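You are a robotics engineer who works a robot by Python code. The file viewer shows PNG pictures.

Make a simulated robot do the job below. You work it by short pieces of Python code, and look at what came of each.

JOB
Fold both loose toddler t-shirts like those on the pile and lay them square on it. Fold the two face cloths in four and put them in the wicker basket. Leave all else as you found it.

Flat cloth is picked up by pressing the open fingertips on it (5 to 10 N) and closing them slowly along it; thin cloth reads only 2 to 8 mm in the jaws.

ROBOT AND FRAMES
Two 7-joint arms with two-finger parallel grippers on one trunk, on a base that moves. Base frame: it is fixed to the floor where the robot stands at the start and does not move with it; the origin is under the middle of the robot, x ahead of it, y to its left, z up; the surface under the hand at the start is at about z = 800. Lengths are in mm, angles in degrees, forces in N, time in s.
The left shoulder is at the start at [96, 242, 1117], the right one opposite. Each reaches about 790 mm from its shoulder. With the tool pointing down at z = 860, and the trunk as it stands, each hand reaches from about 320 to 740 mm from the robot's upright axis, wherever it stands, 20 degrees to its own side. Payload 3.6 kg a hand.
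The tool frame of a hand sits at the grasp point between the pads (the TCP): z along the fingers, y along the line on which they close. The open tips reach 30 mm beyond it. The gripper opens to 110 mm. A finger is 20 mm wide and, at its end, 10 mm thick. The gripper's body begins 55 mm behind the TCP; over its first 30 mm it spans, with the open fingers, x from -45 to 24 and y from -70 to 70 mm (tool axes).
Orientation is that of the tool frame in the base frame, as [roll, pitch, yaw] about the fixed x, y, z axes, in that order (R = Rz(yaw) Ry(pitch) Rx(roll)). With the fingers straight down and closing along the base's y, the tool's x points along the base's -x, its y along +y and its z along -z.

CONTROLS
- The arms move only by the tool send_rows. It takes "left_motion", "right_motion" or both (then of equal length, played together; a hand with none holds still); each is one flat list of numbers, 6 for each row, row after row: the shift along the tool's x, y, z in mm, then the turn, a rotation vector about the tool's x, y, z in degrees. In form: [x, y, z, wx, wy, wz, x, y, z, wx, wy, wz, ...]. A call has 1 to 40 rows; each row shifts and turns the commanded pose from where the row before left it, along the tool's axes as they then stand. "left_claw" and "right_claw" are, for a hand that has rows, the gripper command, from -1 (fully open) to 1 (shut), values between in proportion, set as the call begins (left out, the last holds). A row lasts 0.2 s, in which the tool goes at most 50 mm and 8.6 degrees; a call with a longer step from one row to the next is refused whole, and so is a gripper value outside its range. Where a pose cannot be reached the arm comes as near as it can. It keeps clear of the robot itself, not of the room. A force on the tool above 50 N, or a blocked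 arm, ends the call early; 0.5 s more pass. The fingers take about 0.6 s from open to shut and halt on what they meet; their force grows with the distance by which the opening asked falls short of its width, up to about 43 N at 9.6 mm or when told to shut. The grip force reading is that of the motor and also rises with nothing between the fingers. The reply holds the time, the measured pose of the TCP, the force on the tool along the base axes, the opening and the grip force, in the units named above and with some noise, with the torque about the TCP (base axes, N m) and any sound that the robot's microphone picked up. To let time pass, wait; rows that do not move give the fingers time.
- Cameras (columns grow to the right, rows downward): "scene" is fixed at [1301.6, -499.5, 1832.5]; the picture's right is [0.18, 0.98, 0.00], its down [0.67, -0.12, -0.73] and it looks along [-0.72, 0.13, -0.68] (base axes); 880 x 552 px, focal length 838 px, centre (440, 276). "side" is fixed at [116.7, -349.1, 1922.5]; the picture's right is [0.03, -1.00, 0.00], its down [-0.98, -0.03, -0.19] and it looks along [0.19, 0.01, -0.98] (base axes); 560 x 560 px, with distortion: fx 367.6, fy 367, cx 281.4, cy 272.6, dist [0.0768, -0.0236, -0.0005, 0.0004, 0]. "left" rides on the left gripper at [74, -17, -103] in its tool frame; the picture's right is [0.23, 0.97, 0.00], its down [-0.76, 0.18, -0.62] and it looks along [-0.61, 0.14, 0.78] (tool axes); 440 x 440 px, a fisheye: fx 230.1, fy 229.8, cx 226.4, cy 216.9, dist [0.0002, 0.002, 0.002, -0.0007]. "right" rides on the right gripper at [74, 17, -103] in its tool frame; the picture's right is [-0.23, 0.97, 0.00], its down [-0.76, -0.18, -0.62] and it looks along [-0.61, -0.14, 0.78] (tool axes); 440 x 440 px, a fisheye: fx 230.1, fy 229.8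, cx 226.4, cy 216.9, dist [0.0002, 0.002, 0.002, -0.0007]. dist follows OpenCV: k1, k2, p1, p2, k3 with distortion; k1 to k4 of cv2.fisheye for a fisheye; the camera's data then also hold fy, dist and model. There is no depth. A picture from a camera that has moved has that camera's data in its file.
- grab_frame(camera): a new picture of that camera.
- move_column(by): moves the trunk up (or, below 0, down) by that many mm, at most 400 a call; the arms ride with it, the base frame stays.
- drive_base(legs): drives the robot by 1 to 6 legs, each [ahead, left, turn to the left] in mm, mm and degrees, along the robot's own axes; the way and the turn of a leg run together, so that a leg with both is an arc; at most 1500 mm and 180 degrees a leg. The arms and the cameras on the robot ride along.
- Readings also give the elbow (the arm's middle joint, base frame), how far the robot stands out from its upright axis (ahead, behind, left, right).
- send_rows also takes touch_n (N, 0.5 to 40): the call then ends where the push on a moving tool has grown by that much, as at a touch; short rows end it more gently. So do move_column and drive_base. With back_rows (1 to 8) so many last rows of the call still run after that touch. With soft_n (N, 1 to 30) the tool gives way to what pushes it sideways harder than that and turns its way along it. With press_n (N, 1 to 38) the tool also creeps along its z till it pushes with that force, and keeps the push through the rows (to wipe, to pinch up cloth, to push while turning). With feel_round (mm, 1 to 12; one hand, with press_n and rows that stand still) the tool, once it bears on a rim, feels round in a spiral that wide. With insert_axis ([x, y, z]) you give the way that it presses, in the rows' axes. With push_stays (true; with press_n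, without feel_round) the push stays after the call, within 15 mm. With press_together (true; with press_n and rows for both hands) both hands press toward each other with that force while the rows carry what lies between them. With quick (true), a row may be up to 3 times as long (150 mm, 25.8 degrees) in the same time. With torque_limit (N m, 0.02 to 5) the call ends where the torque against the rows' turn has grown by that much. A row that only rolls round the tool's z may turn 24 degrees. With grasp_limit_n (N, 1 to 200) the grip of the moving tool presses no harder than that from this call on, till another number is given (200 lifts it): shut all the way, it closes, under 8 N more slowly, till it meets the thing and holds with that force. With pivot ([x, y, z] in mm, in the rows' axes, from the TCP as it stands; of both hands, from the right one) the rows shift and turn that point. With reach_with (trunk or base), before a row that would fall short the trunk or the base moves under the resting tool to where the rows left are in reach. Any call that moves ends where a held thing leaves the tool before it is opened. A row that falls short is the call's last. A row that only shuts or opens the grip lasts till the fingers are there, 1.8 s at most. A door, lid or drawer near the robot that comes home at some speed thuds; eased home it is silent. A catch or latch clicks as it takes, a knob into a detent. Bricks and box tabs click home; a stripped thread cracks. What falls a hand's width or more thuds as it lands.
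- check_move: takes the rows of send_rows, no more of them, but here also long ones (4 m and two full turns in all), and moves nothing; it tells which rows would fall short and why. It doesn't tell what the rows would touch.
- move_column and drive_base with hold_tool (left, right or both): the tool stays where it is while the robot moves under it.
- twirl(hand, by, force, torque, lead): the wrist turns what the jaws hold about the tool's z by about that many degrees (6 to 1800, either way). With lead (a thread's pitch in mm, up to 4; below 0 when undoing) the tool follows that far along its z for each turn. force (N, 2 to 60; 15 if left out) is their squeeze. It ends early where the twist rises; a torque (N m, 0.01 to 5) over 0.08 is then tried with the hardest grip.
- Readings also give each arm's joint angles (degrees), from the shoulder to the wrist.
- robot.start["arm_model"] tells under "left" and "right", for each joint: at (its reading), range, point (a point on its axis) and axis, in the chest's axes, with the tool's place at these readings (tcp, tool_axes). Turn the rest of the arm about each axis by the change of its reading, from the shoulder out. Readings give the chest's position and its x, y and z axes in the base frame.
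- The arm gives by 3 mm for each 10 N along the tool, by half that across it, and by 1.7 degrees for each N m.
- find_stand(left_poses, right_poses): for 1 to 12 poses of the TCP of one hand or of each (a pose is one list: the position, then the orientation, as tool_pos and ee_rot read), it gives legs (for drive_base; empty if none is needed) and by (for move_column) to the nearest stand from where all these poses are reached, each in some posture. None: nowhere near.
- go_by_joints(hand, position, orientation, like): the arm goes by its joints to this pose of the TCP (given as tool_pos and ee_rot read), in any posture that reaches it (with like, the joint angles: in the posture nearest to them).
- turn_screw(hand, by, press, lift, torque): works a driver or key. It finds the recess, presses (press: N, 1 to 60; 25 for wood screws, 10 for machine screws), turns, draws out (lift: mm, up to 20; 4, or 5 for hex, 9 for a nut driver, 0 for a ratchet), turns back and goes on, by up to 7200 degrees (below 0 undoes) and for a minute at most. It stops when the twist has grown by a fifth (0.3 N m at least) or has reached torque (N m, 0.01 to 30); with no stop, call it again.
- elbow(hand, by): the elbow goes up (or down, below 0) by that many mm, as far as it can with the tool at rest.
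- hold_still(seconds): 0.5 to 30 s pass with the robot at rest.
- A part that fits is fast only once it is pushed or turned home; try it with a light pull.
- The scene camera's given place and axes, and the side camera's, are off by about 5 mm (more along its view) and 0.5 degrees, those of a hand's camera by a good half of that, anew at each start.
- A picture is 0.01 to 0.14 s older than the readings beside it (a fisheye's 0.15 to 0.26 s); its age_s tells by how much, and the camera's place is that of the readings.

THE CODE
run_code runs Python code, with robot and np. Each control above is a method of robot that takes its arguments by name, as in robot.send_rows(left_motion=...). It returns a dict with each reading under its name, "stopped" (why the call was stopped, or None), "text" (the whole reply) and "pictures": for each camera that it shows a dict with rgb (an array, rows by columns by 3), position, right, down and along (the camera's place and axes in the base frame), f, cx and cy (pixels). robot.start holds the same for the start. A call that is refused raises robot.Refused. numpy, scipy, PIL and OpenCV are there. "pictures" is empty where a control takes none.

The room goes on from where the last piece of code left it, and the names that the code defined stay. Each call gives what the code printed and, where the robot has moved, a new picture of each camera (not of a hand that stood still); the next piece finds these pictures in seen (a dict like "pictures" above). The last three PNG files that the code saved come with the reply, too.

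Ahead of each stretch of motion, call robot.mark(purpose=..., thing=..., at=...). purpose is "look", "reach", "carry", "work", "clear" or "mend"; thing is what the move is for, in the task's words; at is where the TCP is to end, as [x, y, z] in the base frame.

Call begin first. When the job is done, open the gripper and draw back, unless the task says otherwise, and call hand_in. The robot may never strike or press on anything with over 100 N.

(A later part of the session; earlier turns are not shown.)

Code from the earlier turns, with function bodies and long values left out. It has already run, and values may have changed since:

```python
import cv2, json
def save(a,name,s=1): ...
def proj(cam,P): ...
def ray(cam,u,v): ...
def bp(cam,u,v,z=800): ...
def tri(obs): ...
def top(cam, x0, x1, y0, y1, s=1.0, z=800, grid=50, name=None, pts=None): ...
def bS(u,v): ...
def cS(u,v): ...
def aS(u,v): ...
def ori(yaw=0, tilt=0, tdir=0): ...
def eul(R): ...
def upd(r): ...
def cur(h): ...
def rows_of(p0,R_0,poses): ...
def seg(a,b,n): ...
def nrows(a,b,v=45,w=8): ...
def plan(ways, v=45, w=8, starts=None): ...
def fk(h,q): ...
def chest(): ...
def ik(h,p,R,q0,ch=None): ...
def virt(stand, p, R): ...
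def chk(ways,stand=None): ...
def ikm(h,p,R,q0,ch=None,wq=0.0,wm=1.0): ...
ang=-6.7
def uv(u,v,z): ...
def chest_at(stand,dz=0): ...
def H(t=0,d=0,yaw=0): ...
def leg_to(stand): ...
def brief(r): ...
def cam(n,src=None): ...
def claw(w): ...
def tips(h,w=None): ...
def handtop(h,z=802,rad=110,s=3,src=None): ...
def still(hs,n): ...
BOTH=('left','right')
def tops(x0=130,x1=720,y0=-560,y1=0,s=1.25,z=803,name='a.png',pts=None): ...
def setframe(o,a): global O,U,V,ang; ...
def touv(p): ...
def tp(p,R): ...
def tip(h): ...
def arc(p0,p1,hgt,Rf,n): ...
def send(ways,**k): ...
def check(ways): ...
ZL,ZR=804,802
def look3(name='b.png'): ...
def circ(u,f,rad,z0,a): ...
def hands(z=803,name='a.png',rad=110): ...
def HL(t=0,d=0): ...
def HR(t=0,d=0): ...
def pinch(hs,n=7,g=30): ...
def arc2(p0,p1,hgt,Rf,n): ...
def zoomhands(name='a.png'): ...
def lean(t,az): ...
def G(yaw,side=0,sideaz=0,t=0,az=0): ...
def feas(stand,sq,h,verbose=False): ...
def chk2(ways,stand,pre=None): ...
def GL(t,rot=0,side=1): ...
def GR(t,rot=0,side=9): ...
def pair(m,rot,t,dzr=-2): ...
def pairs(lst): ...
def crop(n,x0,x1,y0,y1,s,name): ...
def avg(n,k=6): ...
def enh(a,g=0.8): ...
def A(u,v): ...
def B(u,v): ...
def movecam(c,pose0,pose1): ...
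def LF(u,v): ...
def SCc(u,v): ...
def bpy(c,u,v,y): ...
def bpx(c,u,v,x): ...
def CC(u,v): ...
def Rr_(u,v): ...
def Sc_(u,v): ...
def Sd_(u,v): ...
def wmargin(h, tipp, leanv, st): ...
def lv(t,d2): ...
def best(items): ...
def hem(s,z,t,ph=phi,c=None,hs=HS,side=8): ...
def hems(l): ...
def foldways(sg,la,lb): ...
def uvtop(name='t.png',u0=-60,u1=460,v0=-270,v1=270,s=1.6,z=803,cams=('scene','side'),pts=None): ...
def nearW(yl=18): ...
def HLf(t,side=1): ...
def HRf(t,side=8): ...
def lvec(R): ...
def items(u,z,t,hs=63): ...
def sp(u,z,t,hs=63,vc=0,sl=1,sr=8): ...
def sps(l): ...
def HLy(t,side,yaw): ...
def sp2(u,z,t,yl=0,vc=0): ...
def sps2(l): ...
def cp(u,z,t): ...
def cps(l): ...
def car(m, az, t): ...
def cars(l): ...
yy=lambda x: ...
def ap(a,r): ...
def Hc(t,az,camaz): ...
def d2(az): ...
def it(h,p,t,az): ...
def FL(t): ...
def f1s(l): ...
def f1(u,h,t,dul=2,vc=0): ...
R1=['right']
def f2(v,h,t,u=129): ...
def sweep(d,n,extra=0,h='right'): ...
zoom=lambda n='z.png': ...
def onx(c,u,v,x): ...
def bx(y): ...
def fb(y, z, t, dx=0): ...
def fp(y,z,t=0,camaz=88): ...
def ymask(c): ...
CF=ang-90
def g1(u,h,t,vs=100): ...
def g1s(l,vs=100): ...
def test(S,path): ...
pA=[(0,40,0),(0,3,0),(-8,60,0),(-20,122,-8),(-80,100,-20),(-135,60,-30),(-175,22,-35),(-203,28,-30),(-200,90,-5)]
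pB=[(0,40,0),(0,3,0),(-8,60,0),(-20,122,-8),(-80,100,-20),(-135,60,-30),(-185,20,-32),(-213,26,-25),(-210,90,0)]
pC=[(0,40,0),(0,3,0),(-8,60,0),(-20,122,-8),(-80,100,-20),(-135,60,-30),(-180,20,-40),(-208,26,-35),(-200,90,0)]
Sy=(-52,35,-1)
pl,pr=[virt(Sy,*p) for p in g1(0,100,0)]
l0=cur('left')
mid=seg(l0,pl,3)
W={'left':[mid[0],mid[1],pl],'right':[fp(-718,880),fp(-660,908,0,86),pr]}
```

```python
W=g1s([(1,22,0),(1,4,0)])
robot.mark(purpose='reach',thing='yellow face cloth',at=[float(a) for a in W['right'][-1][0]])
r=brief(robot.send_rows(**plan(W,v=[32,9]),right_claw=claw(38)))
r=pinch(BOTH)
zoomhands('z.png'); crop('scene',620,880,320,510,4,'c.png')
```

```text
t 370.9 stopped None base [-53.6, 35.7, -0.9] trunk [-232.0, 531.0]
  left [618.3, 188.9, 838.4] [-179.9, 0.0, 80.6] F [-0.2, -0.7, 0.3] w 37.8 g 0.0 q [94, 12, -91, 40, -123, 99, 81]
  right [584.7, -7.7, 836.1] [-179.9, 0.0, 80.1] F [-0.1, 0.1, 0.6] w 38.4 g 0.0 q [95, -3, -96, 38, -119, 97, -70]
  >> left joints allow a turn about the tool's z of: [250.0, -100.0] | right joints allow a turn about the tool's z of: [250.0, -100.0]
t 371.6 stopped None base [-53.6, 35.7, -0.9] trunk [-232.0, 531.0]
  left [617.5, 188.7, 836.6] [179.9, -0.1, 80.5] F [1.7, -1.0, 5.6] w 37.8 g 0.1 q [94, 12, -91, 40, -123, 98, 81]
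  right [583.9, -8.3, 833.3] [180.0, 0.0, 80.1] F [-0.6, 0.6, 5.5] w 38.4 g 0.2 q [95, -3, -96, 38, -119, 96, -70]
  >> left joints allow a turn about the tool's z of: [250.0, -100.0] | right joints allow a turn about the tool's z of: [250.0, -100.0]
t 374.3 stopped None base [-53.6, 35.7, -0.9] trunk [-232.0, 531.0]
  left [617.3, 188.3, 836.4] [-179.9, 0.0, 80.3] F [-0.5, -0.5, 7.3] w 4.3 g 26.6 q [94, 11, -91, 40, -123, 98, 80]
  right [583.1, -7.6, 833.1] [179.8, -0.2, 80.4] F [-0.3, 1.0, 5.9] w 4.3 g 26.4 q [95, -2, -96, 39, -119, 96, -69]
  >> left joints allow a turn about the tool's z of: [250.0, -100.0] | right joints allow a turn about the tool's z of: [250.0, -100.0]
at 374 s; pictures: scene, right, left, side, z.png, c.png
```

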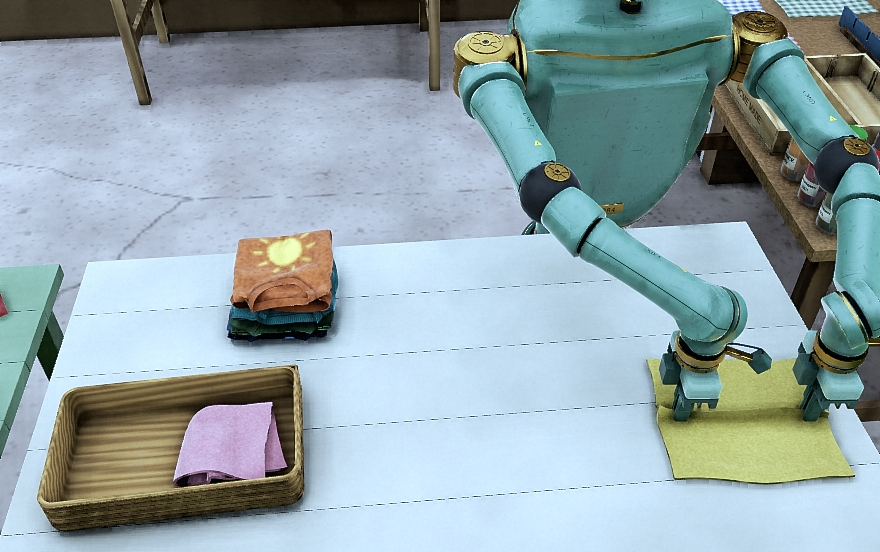

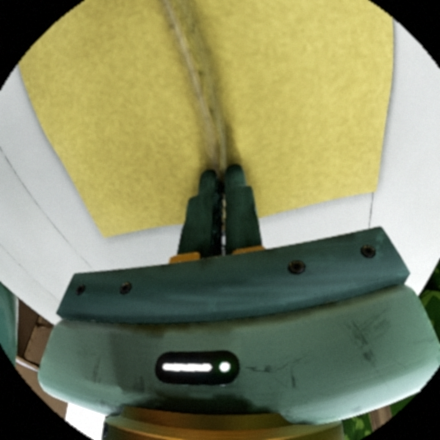

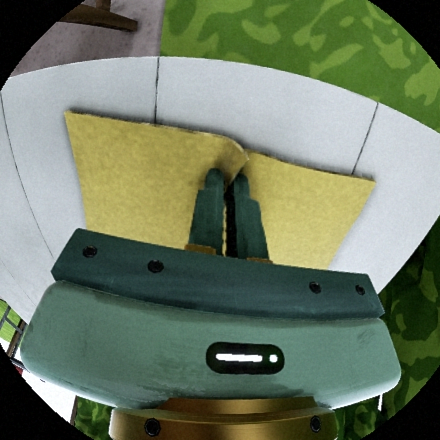

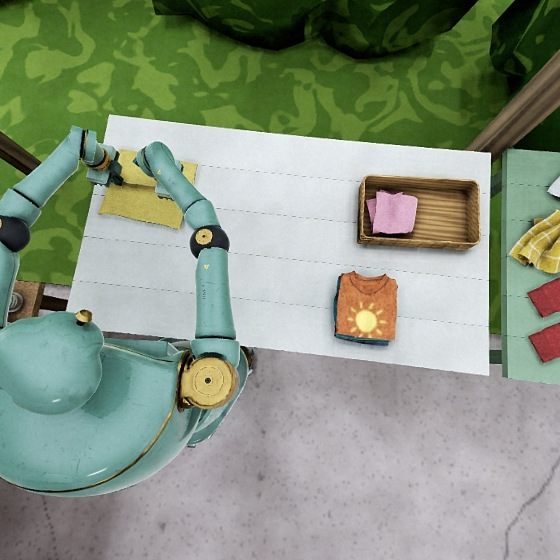

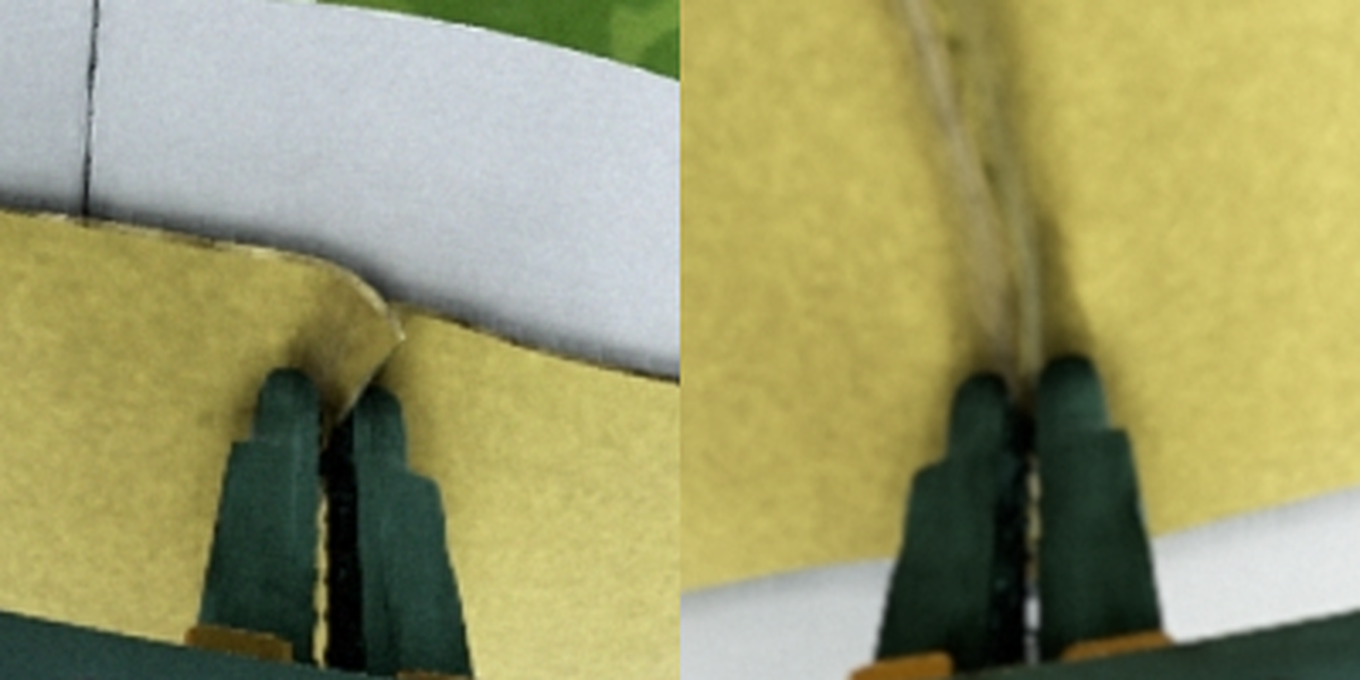

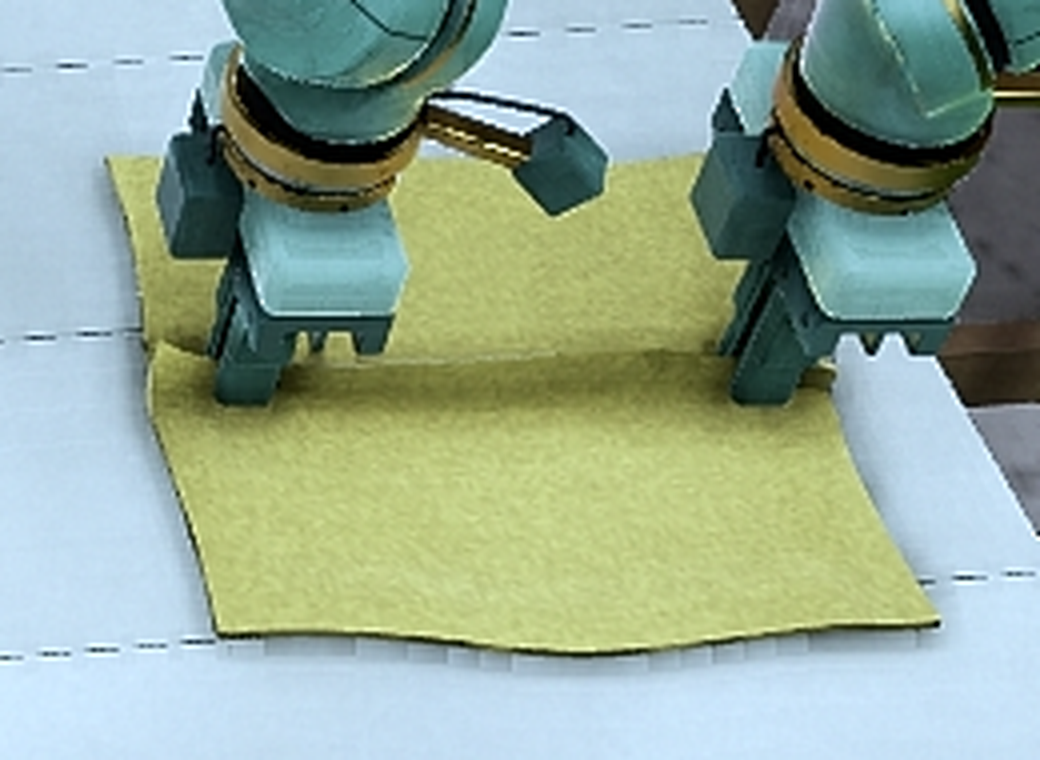

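```python
W=g1s([(0,18,0),(-6,60,-2),(-18,124,-8)],vs=99.8)
robot.mark(purpose='work',thing='yellow face cloth',at=[float(a) for a in g1(-185,20,-32)[1][0]])
r=brief(robot.send_rows(**plan(W,v=[8,14,17])))
zoomhands('z.png'); crop('scene',620,880,290,500,4,'c.png')
```

```text
t 377.0 stopped None base [-53.6, 35.7, -0.9] trunk [-232.0, 531.0]
  left [594.5, 193.5, 954.6] [171.9, 0.1, 80.2] F [-0.2, -2.0, -0.1] w 4.3 g 26.7 q [105, 26, -89, 70, -125, 104, 93]
  right [561.8, -4.0, 952.6] [172.3, -0.1, 80.3] F [0.2, 2.2, 0.5] w 4.3 g 26.0 q [109, 7, -96, 65, -121, 102, -56]
  >> left joints allow a turn about the tool's z of: [270.0, -90.0] | right joints allow a turn about the tool's z of: [240.0, -120.0]
at 377 s; pictures: scene, right, left, side, z.png, c.png
```

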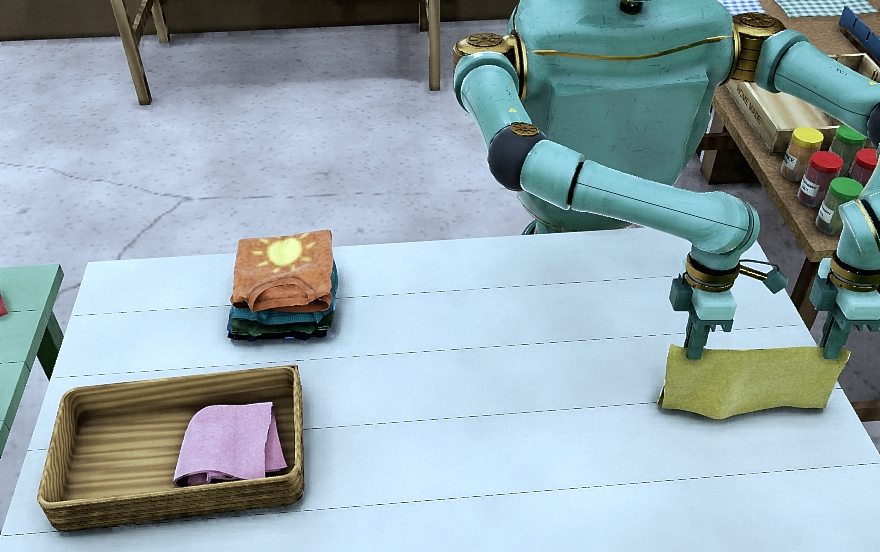

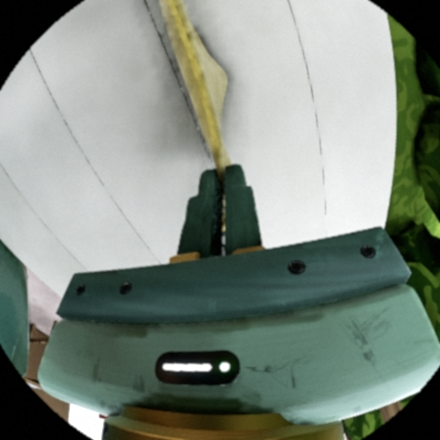

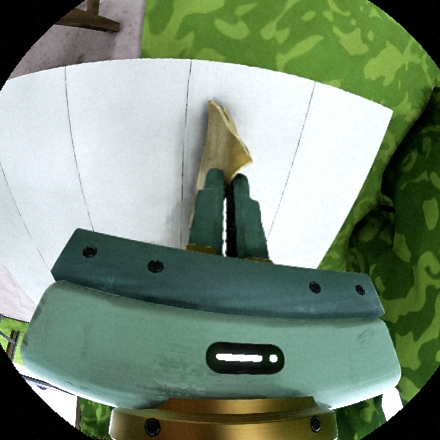

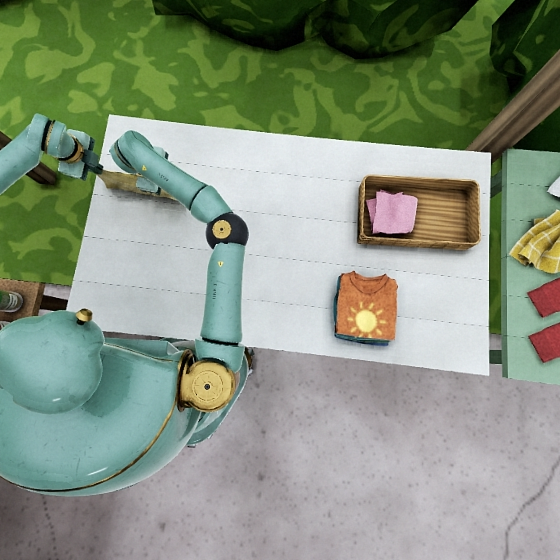

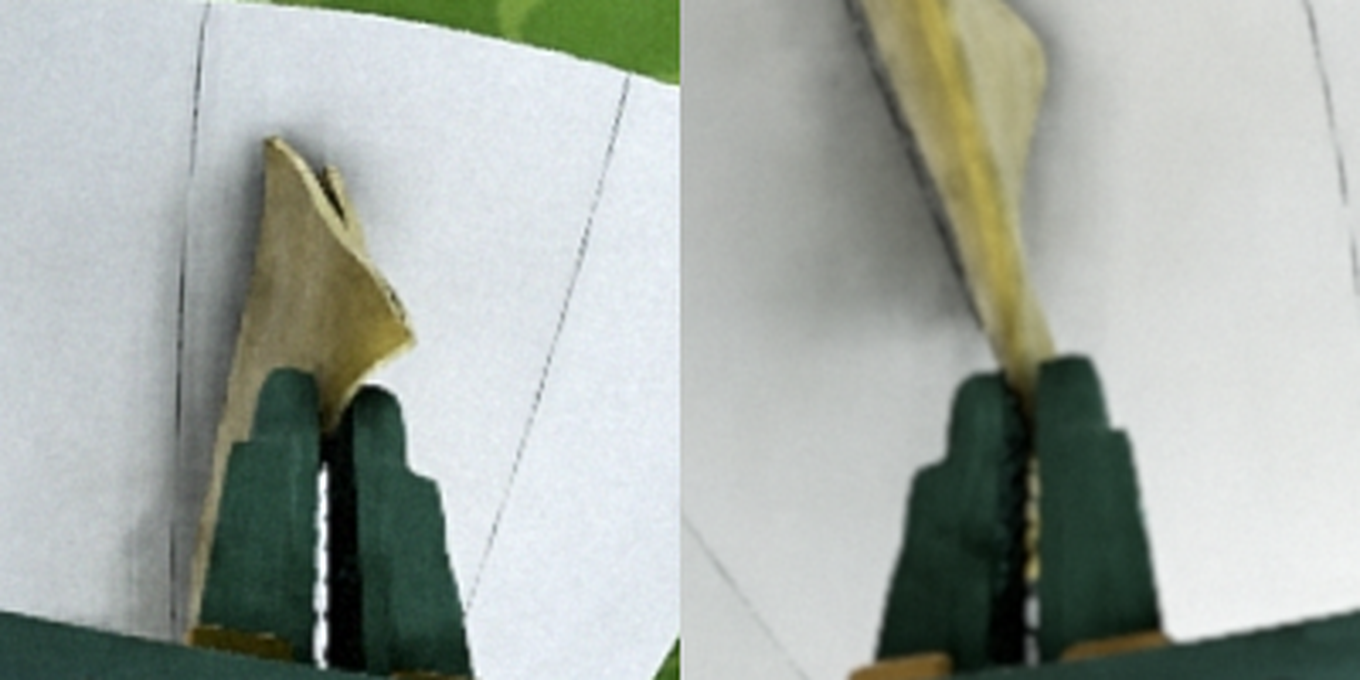

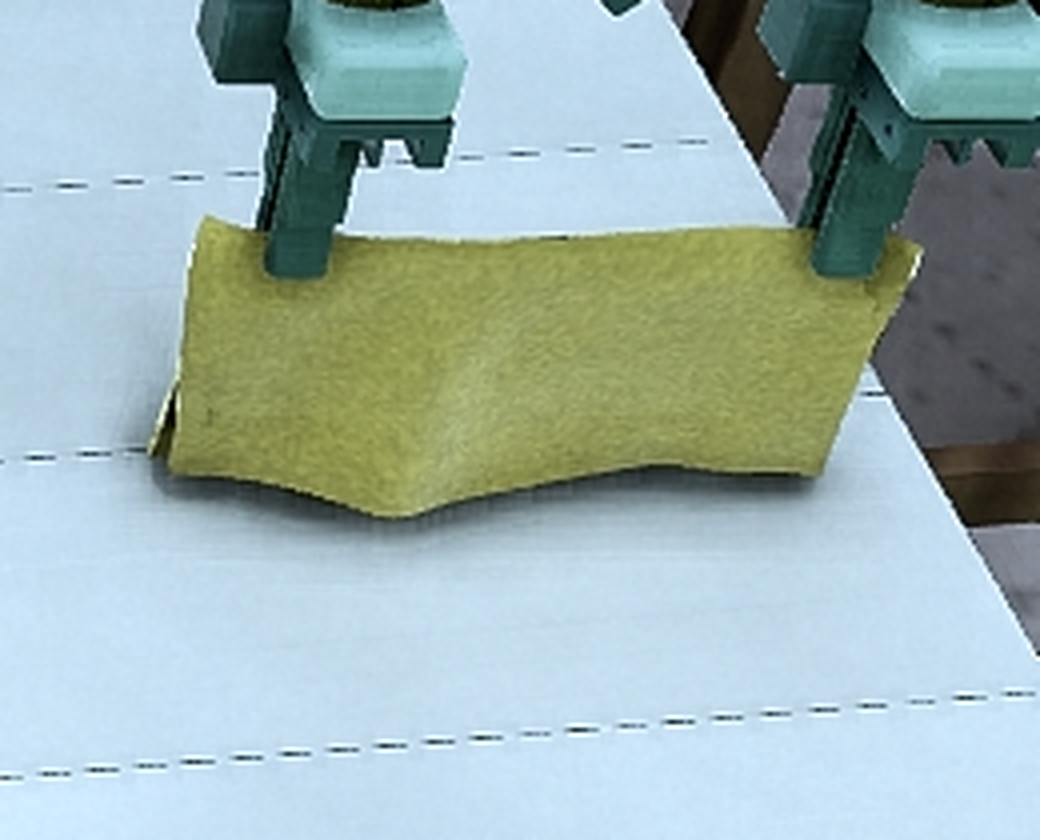

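```python
W=g1s([(-45,112,-14),(-88,94,-22),(-138,58,-29),(-185,19,-32)],vs=99.3)
print(chk(W))
r=brief(robot.send_rows(**plan(W,v=[15,16,16,14])))
zoomhands('z.png'); crop('scene',600,860,250,460,4,'c.png')
uvtop('t.png',-260,20,-170,170,2.2,806,cams=('scene','side'))
```

```text
every row is in reach
t 383.7 stopped None base [-53.6, 35.7, -0.9] trunk [-232.0, 531.0]
  left [418.8, 222.5, 848.0] [148.1, -0.2, 80.4] F [-0.4, -2.5, 0.2] w 4.3 g 26.7 q [99, 54, -110, 133, -164, 81, 151]
  right [385.7, 27.1, 845.7] [148.1, 0.1, 80.5] F [0.0, 2.7, 1.0] w 4.3 g 25.9 q [110, 3, -118, 116, -152, 97, 10]
  >> left joints allow a turn about the tool's z of: [350.0, -20.0] | right joints allow a turn about the tool's z of: [170.0, -220.0]
at 384 s; pictures: scene, right, left, side, z.png, c.png, t.png
```

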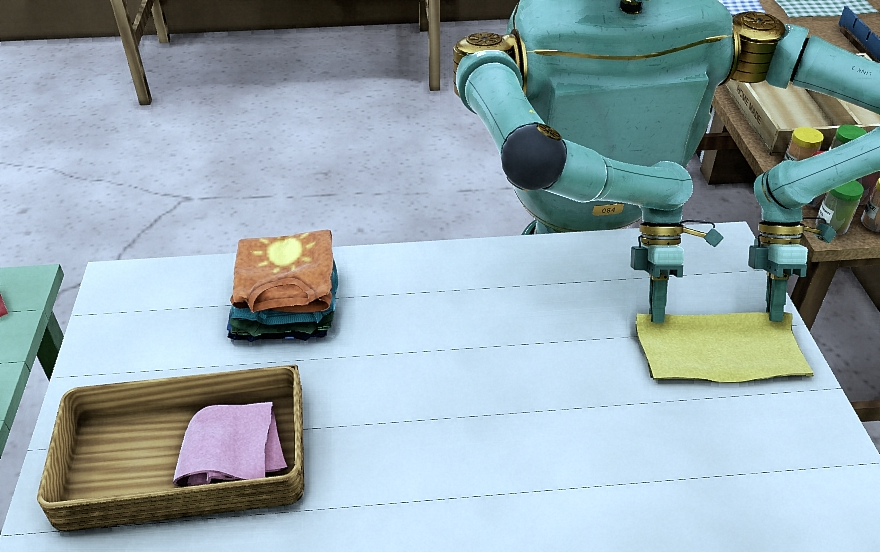

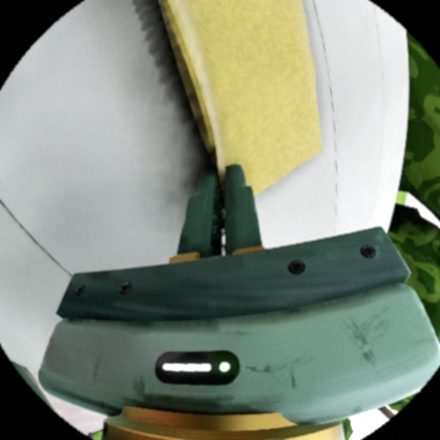

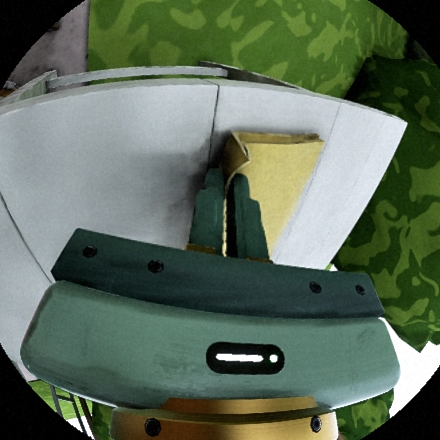

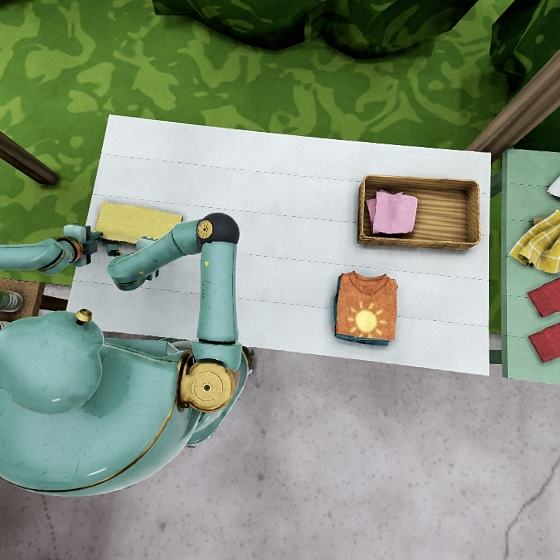

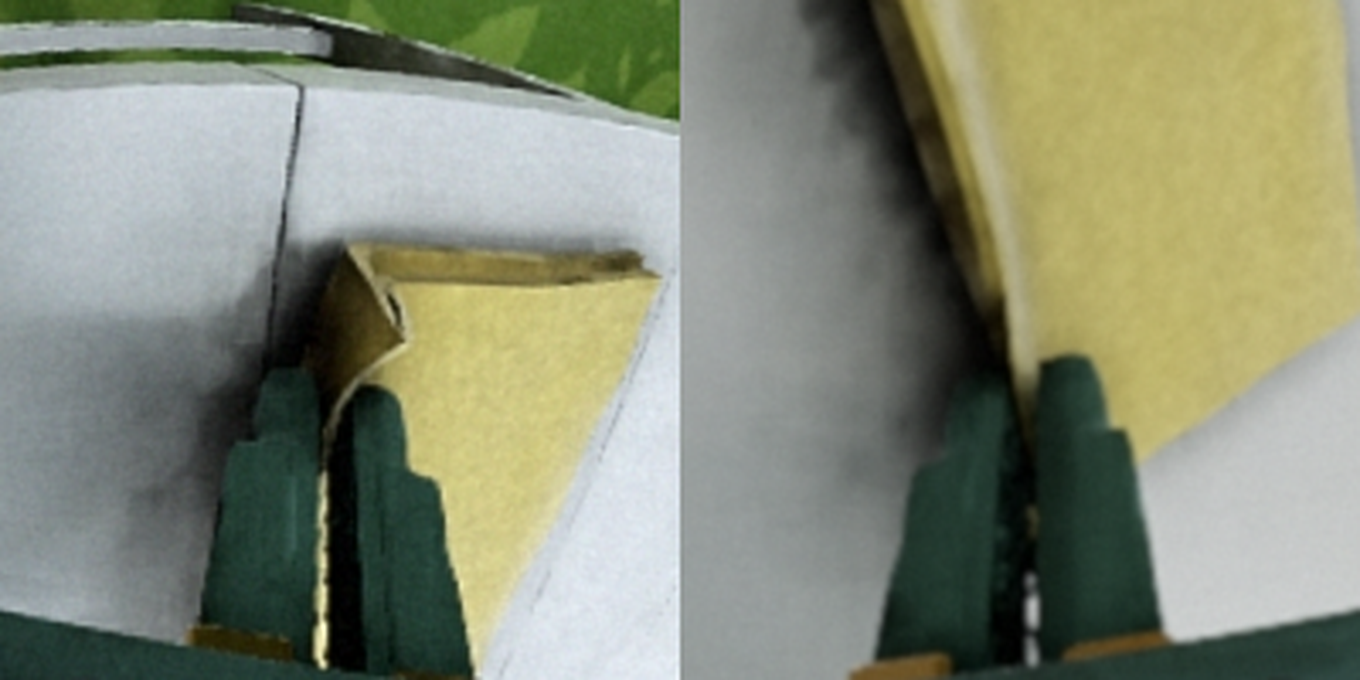

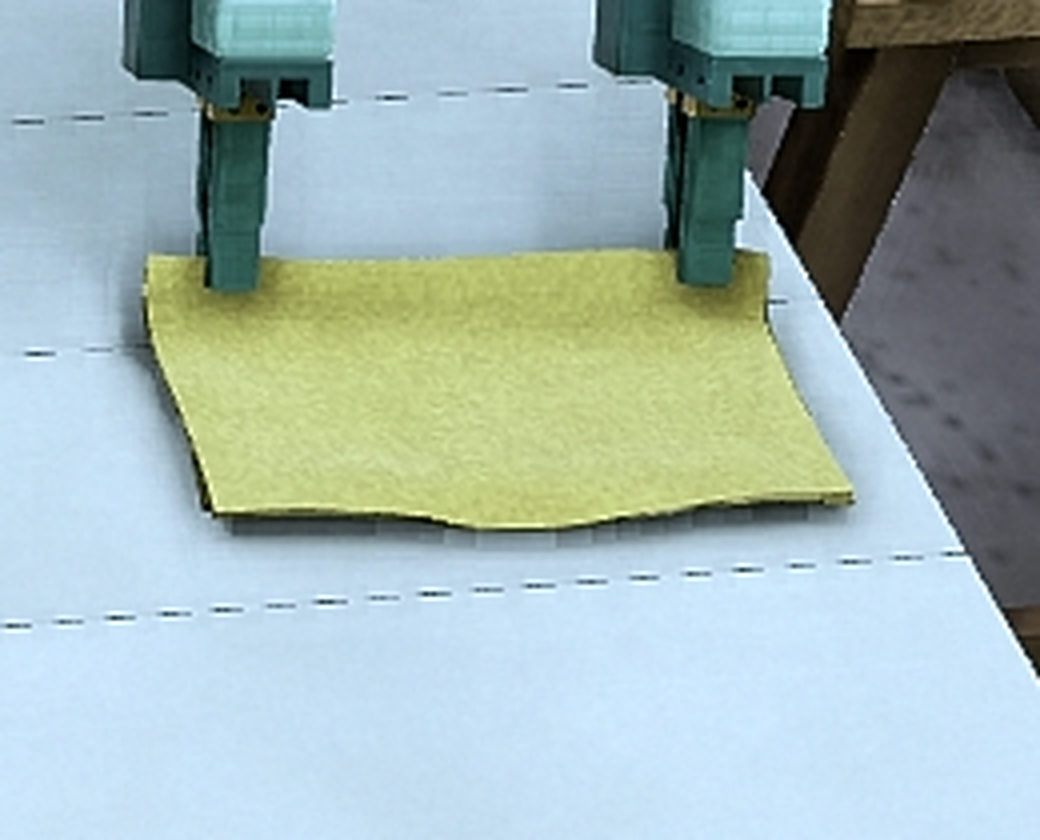

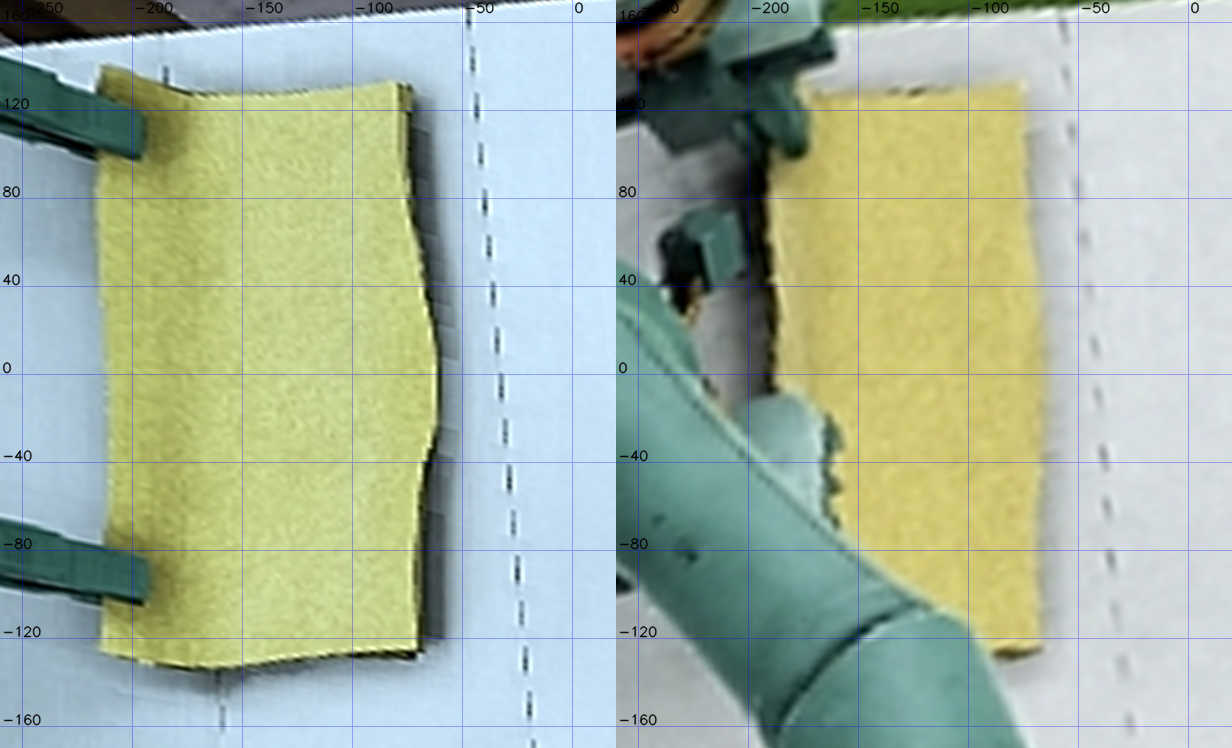

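```python
W=g1s([(-187,20,-32),(-198,22,-29),(-214,26,-24)],vs=99.3)
print(chk(W))
robot.mark(purpose='clear',thing='yellow face cloth',at=[float(a) for a in W['right'][-1][0]])
r=brief(robot.send_rows(**plan(W,v=[2,7,9]),left_claw=claw(24),right_claw=claw(24)))
crop('scene',600,860,250,460,4,'c.png')
uvtop('t.png',-260,20,-170,170,2.2,808,cams=('scene','side'))
def f3(u,v,h,camaz=None,t=0): return tp(uv(u,v,ZR+h),Hc(t,ang+90,CF if camaz is None else camaz))
Lp=tp([500,290,950],FL(-5))
W2={'left':[tp(uv(-200,125,ZL+75),FL(-14)),tp(uv(-165,160,ZL+120),FL(-8)),Lp],
    'right':[tp(uv(-205,-90,ZR+60),Hc(-14,ang-90,ang-15)),f3(-160,-25,58,ang-68),f3(-137,-1,40)]}
print(chk(W2))
```

```text
every row is in reach
t 386.0 stopped None base [-53.6, 35.7, -0.9] trunk [-232.0, 531.0]
  left [393.8, 227.0, 857.5] [155.7, -0.1, 80.4] F [0.3, -0.5, -0.5] w 24.5 g 0.1 q [102, 54, -110, 135, -153, 84, 147]
  right [361.1, 30.5, 855.2] [155.7, 0.1, 80.0] F [0.1, 1.0, 0.7] w 24.5 g 0.0 q [109, 5, -113, 118, -145, 97, 7]
  >> left joints allow a turn about the tool's z of: [350.0, -40.0] | right joints allow a turn about the tool's z of: [180.0, -210.0]
every row is in reach
at 386 s; pictures: scene, right, left, side, c.png, t.png
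```

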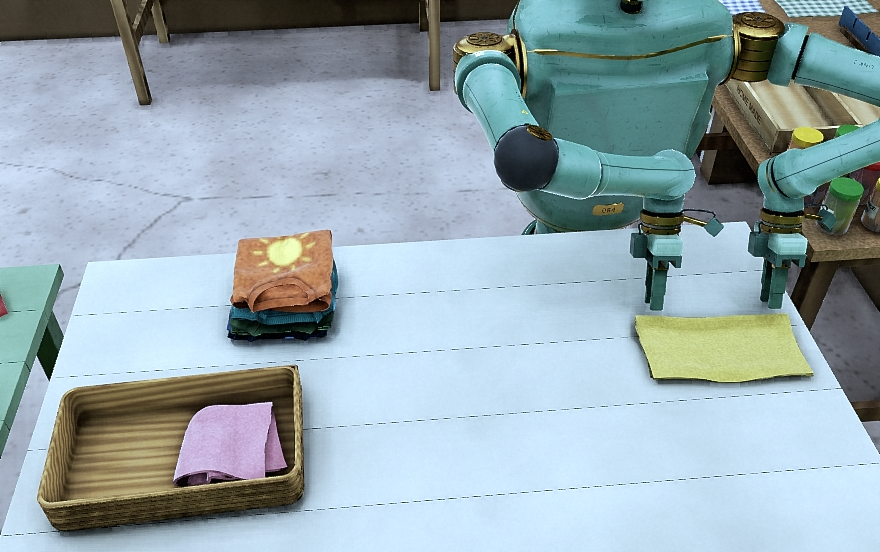

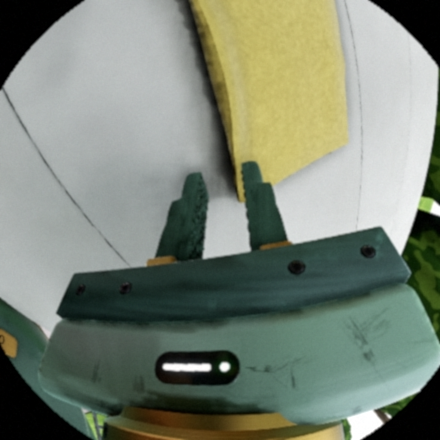

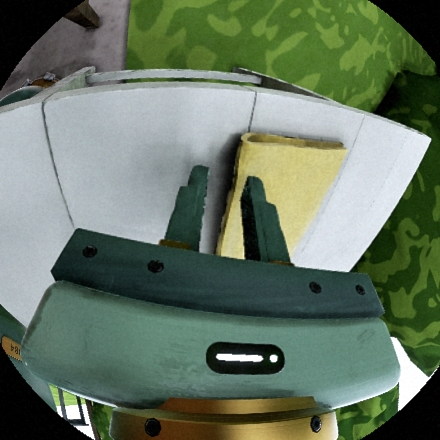

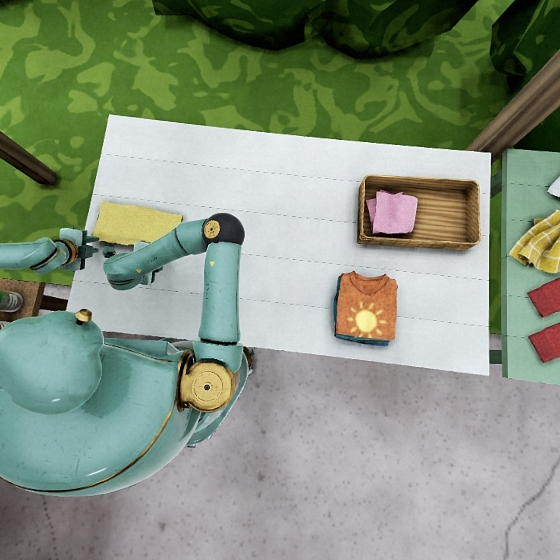

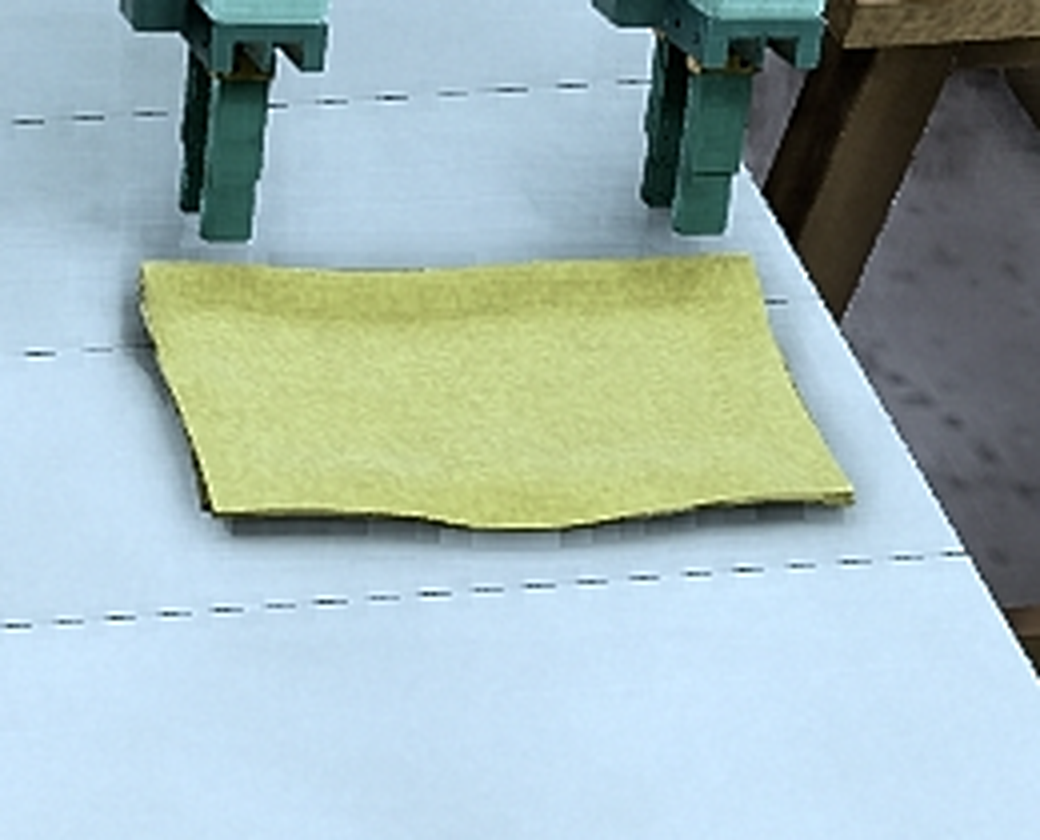

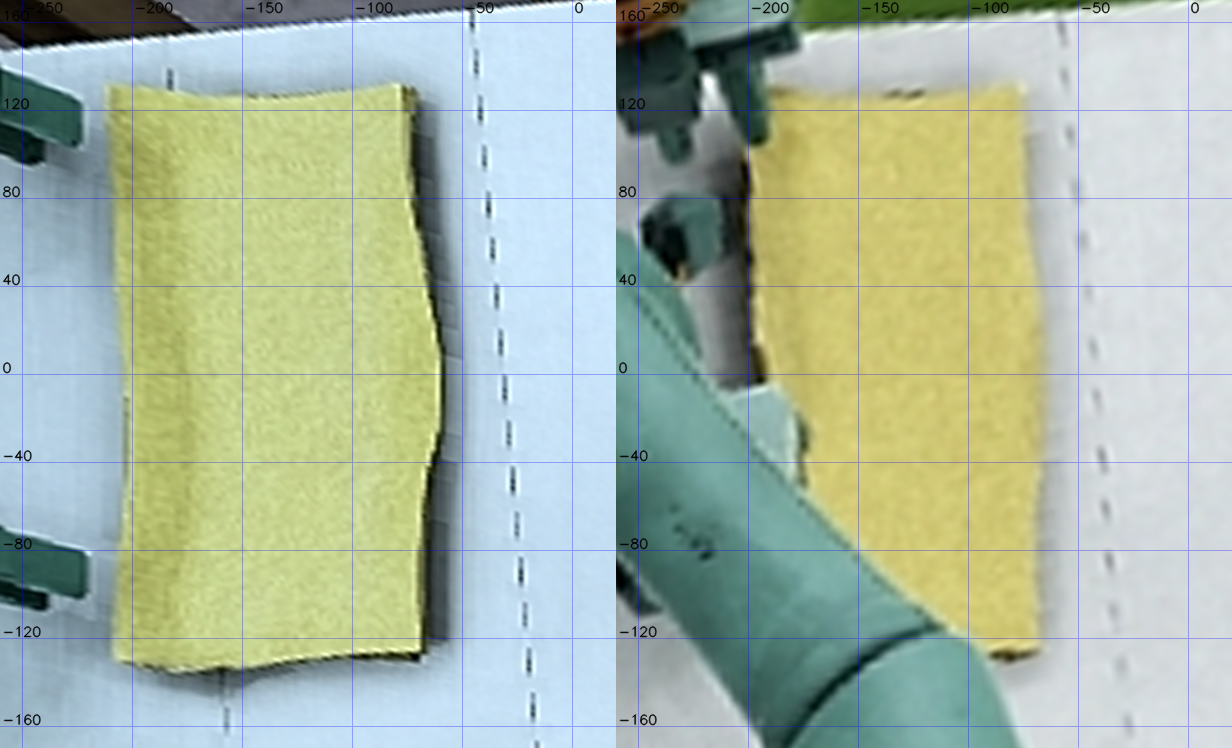

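```python
Lp=tp([460,330,955],FL(-5))
W2={'left':[tp(uv(-205,128,ZL+78),FL(-14)),tp(uv(-190,180,ZL+128),FL(-8)),Lp],
    'right':[tp(uv(-205,-90,ZR+62),Hc(-14,ang-90,ang-15)),f3(-155,-25,58,ang-68),f3(-128,-1,32)]}
print(chk(W2))
robot.mark(purpose='reach',thing='yellow face cloth',at=[float(a) for a in f3(-128,-1,7)[0]])
r=brief(robot.send_rows(**plan(W2,v=[25,30,25],w=8),left_claw=-1,right_claw=claw(78)))
uvtop('t.png',-240,-30,-160,160,2.4,808,cams=('scene','right'),pts=[tip('right')])
```

```text
every row is in reach
t 389.1 stopped None base [-53.6, 35.7, -0.9] trunk [-232.0, 531.0]
  left [457.9, 330.8, 984.5] [175.1, 0.1, 80.2] F [0.0, -0.8, 0.3] w 109.7 g 0.0 q [124, 59, -106, 108, -114, 102, 96]
  right [473.2, 112.1, 863.5] [179.8, 0.0, -9.7] F [-0.2, 0.4, 0.3] w 78.1 g 0.0 q [96, -7, -92, 64, -128, 104, 47]
  >> left joints allow a turn about the tool's z of: [270.0, -80.0] | right joints allow a turn about the tool's z of: [140.0, -220.0]
at 389 s; pictures: scene, right, left, side, t.png
```

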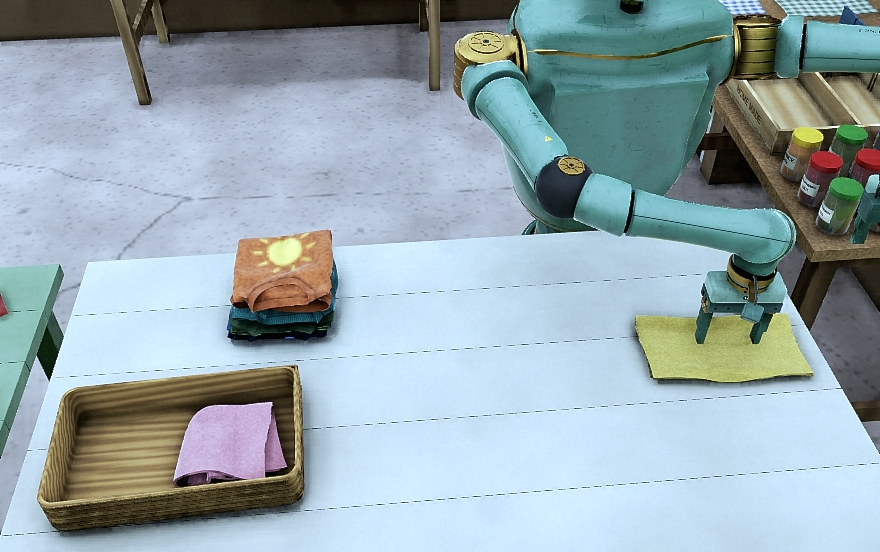

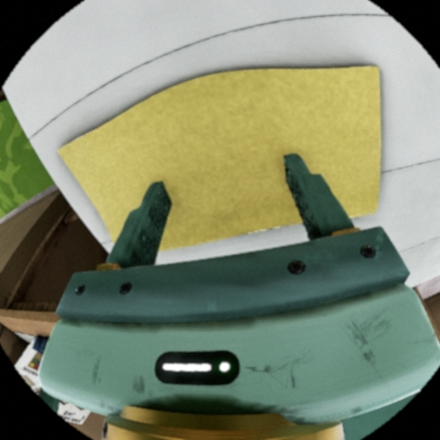

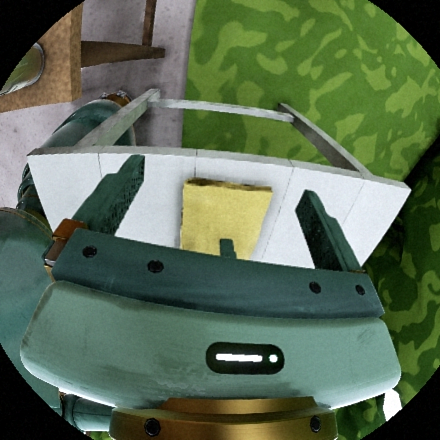

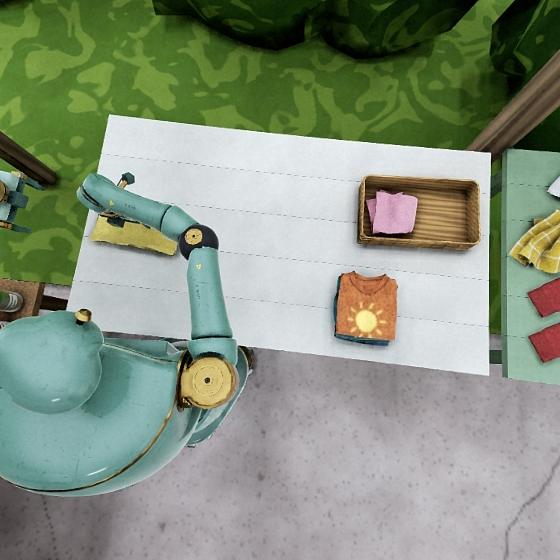

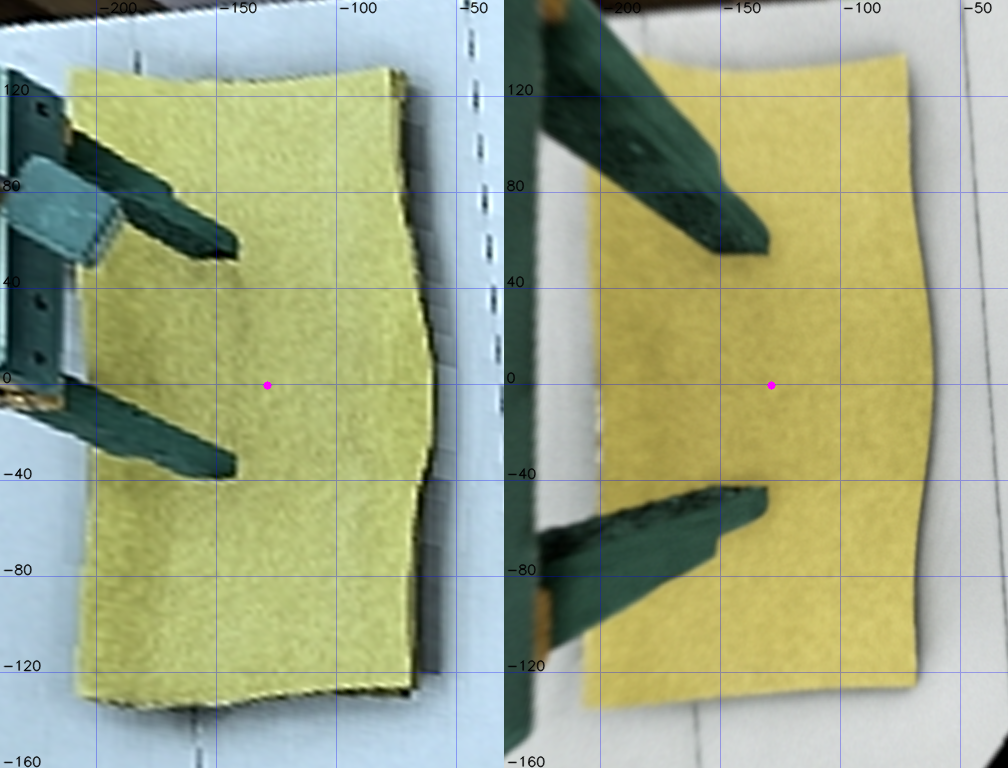

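```python
P=f3(-128,-2.5,6.5)
r=brief(robot.send_rows(**plan({'right':[P]},v=9)))
r=brief(robot.send_rows(**still(R1,2),press_n=9))
robot.mark(purpose='work',thing='yellow face cloth',at=[float(a) for a in P[0]])
r=brief(robot.send_rows(**still(R1,5),press_n=9,grasp_limit_n=7,right_claw=claw(42)))
zoom=lambda n='z.png': save(np.hstack([cv2.resize(cam('right')['rgb'][30:270,100:340],None,fx=2.5,fy=2.5,interpolation=cv2.INTER_CUBIC),cv2.resize(cam('scene')['rgb'][260:410,615:835],None,fx=4,fy=4,interpolation=cv2.INTER_CUBIC)]),n)
zoom()
```

```text
t 390.1 stopped None base [-53.6, 35.7, -0.9] trunk [-232.0, 531.0]
  left [458.3, 330.3, 984.4] [175.2, 0.1, 80.2] F [0.0, -0.6, -0.3] w 109.7 g 0.0 q [124, 59, -106, 107, -114, 102, 96]
  right [473.8, 110.6, 838.6] [179.8, 0.0, -9.6] F [-0.5, 0.0, 1.6] w 78.1 g 0.1 q [93, -7, -93, 62, -129, 101, 47]
  >> right joints allow a turn about the tool's z of: [140.0, -220.0]
t 390.8 stopped None base [-53.6, 35.7, -0.9] trunk [-232.0, 531.0]
  left [457.9, 330.3, 984.6] [175.1, 0.1, 80.2] F [0.1, -0.6, -0.5] w 109.7 g 0.0 q [124, 59, -106, 107, -114, 102, 96]
  right [473.3, 110.4, 837.0] [180.0, -0.1, -9.6] F [-0.7, 0.0, 5.2] w 78.1 g 0.1 q [93, -7, -93, 62, -129, 101, 47]
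  >> right joints allow a turn about the tool's z of: [140.0, -220.0]
t 396.7 stopped None base [-53.6, 35.7, -0.9] trunk [-232.0, 531.0]
  left [457.8, 330.3, 984.7] [175.1, 0.1, 80.2] F [0.1, -0.7, -0.3] w 109.7 g 0.1 q [124, 59, -106, 107, -114, 102, 96]
  right [473.5, 110.2, 836.3] [-179.6, -0.1, -9.6] F [-0.8, 0.4, 9.0] w 42.5 g 0.5 q [92, -6, -93, 63, -129, 100, 47]
  >> right joints allow a turn about the tool's z of: [140.0, -220.0]
at 397 s; pictures: scene, right, side, z.png
```

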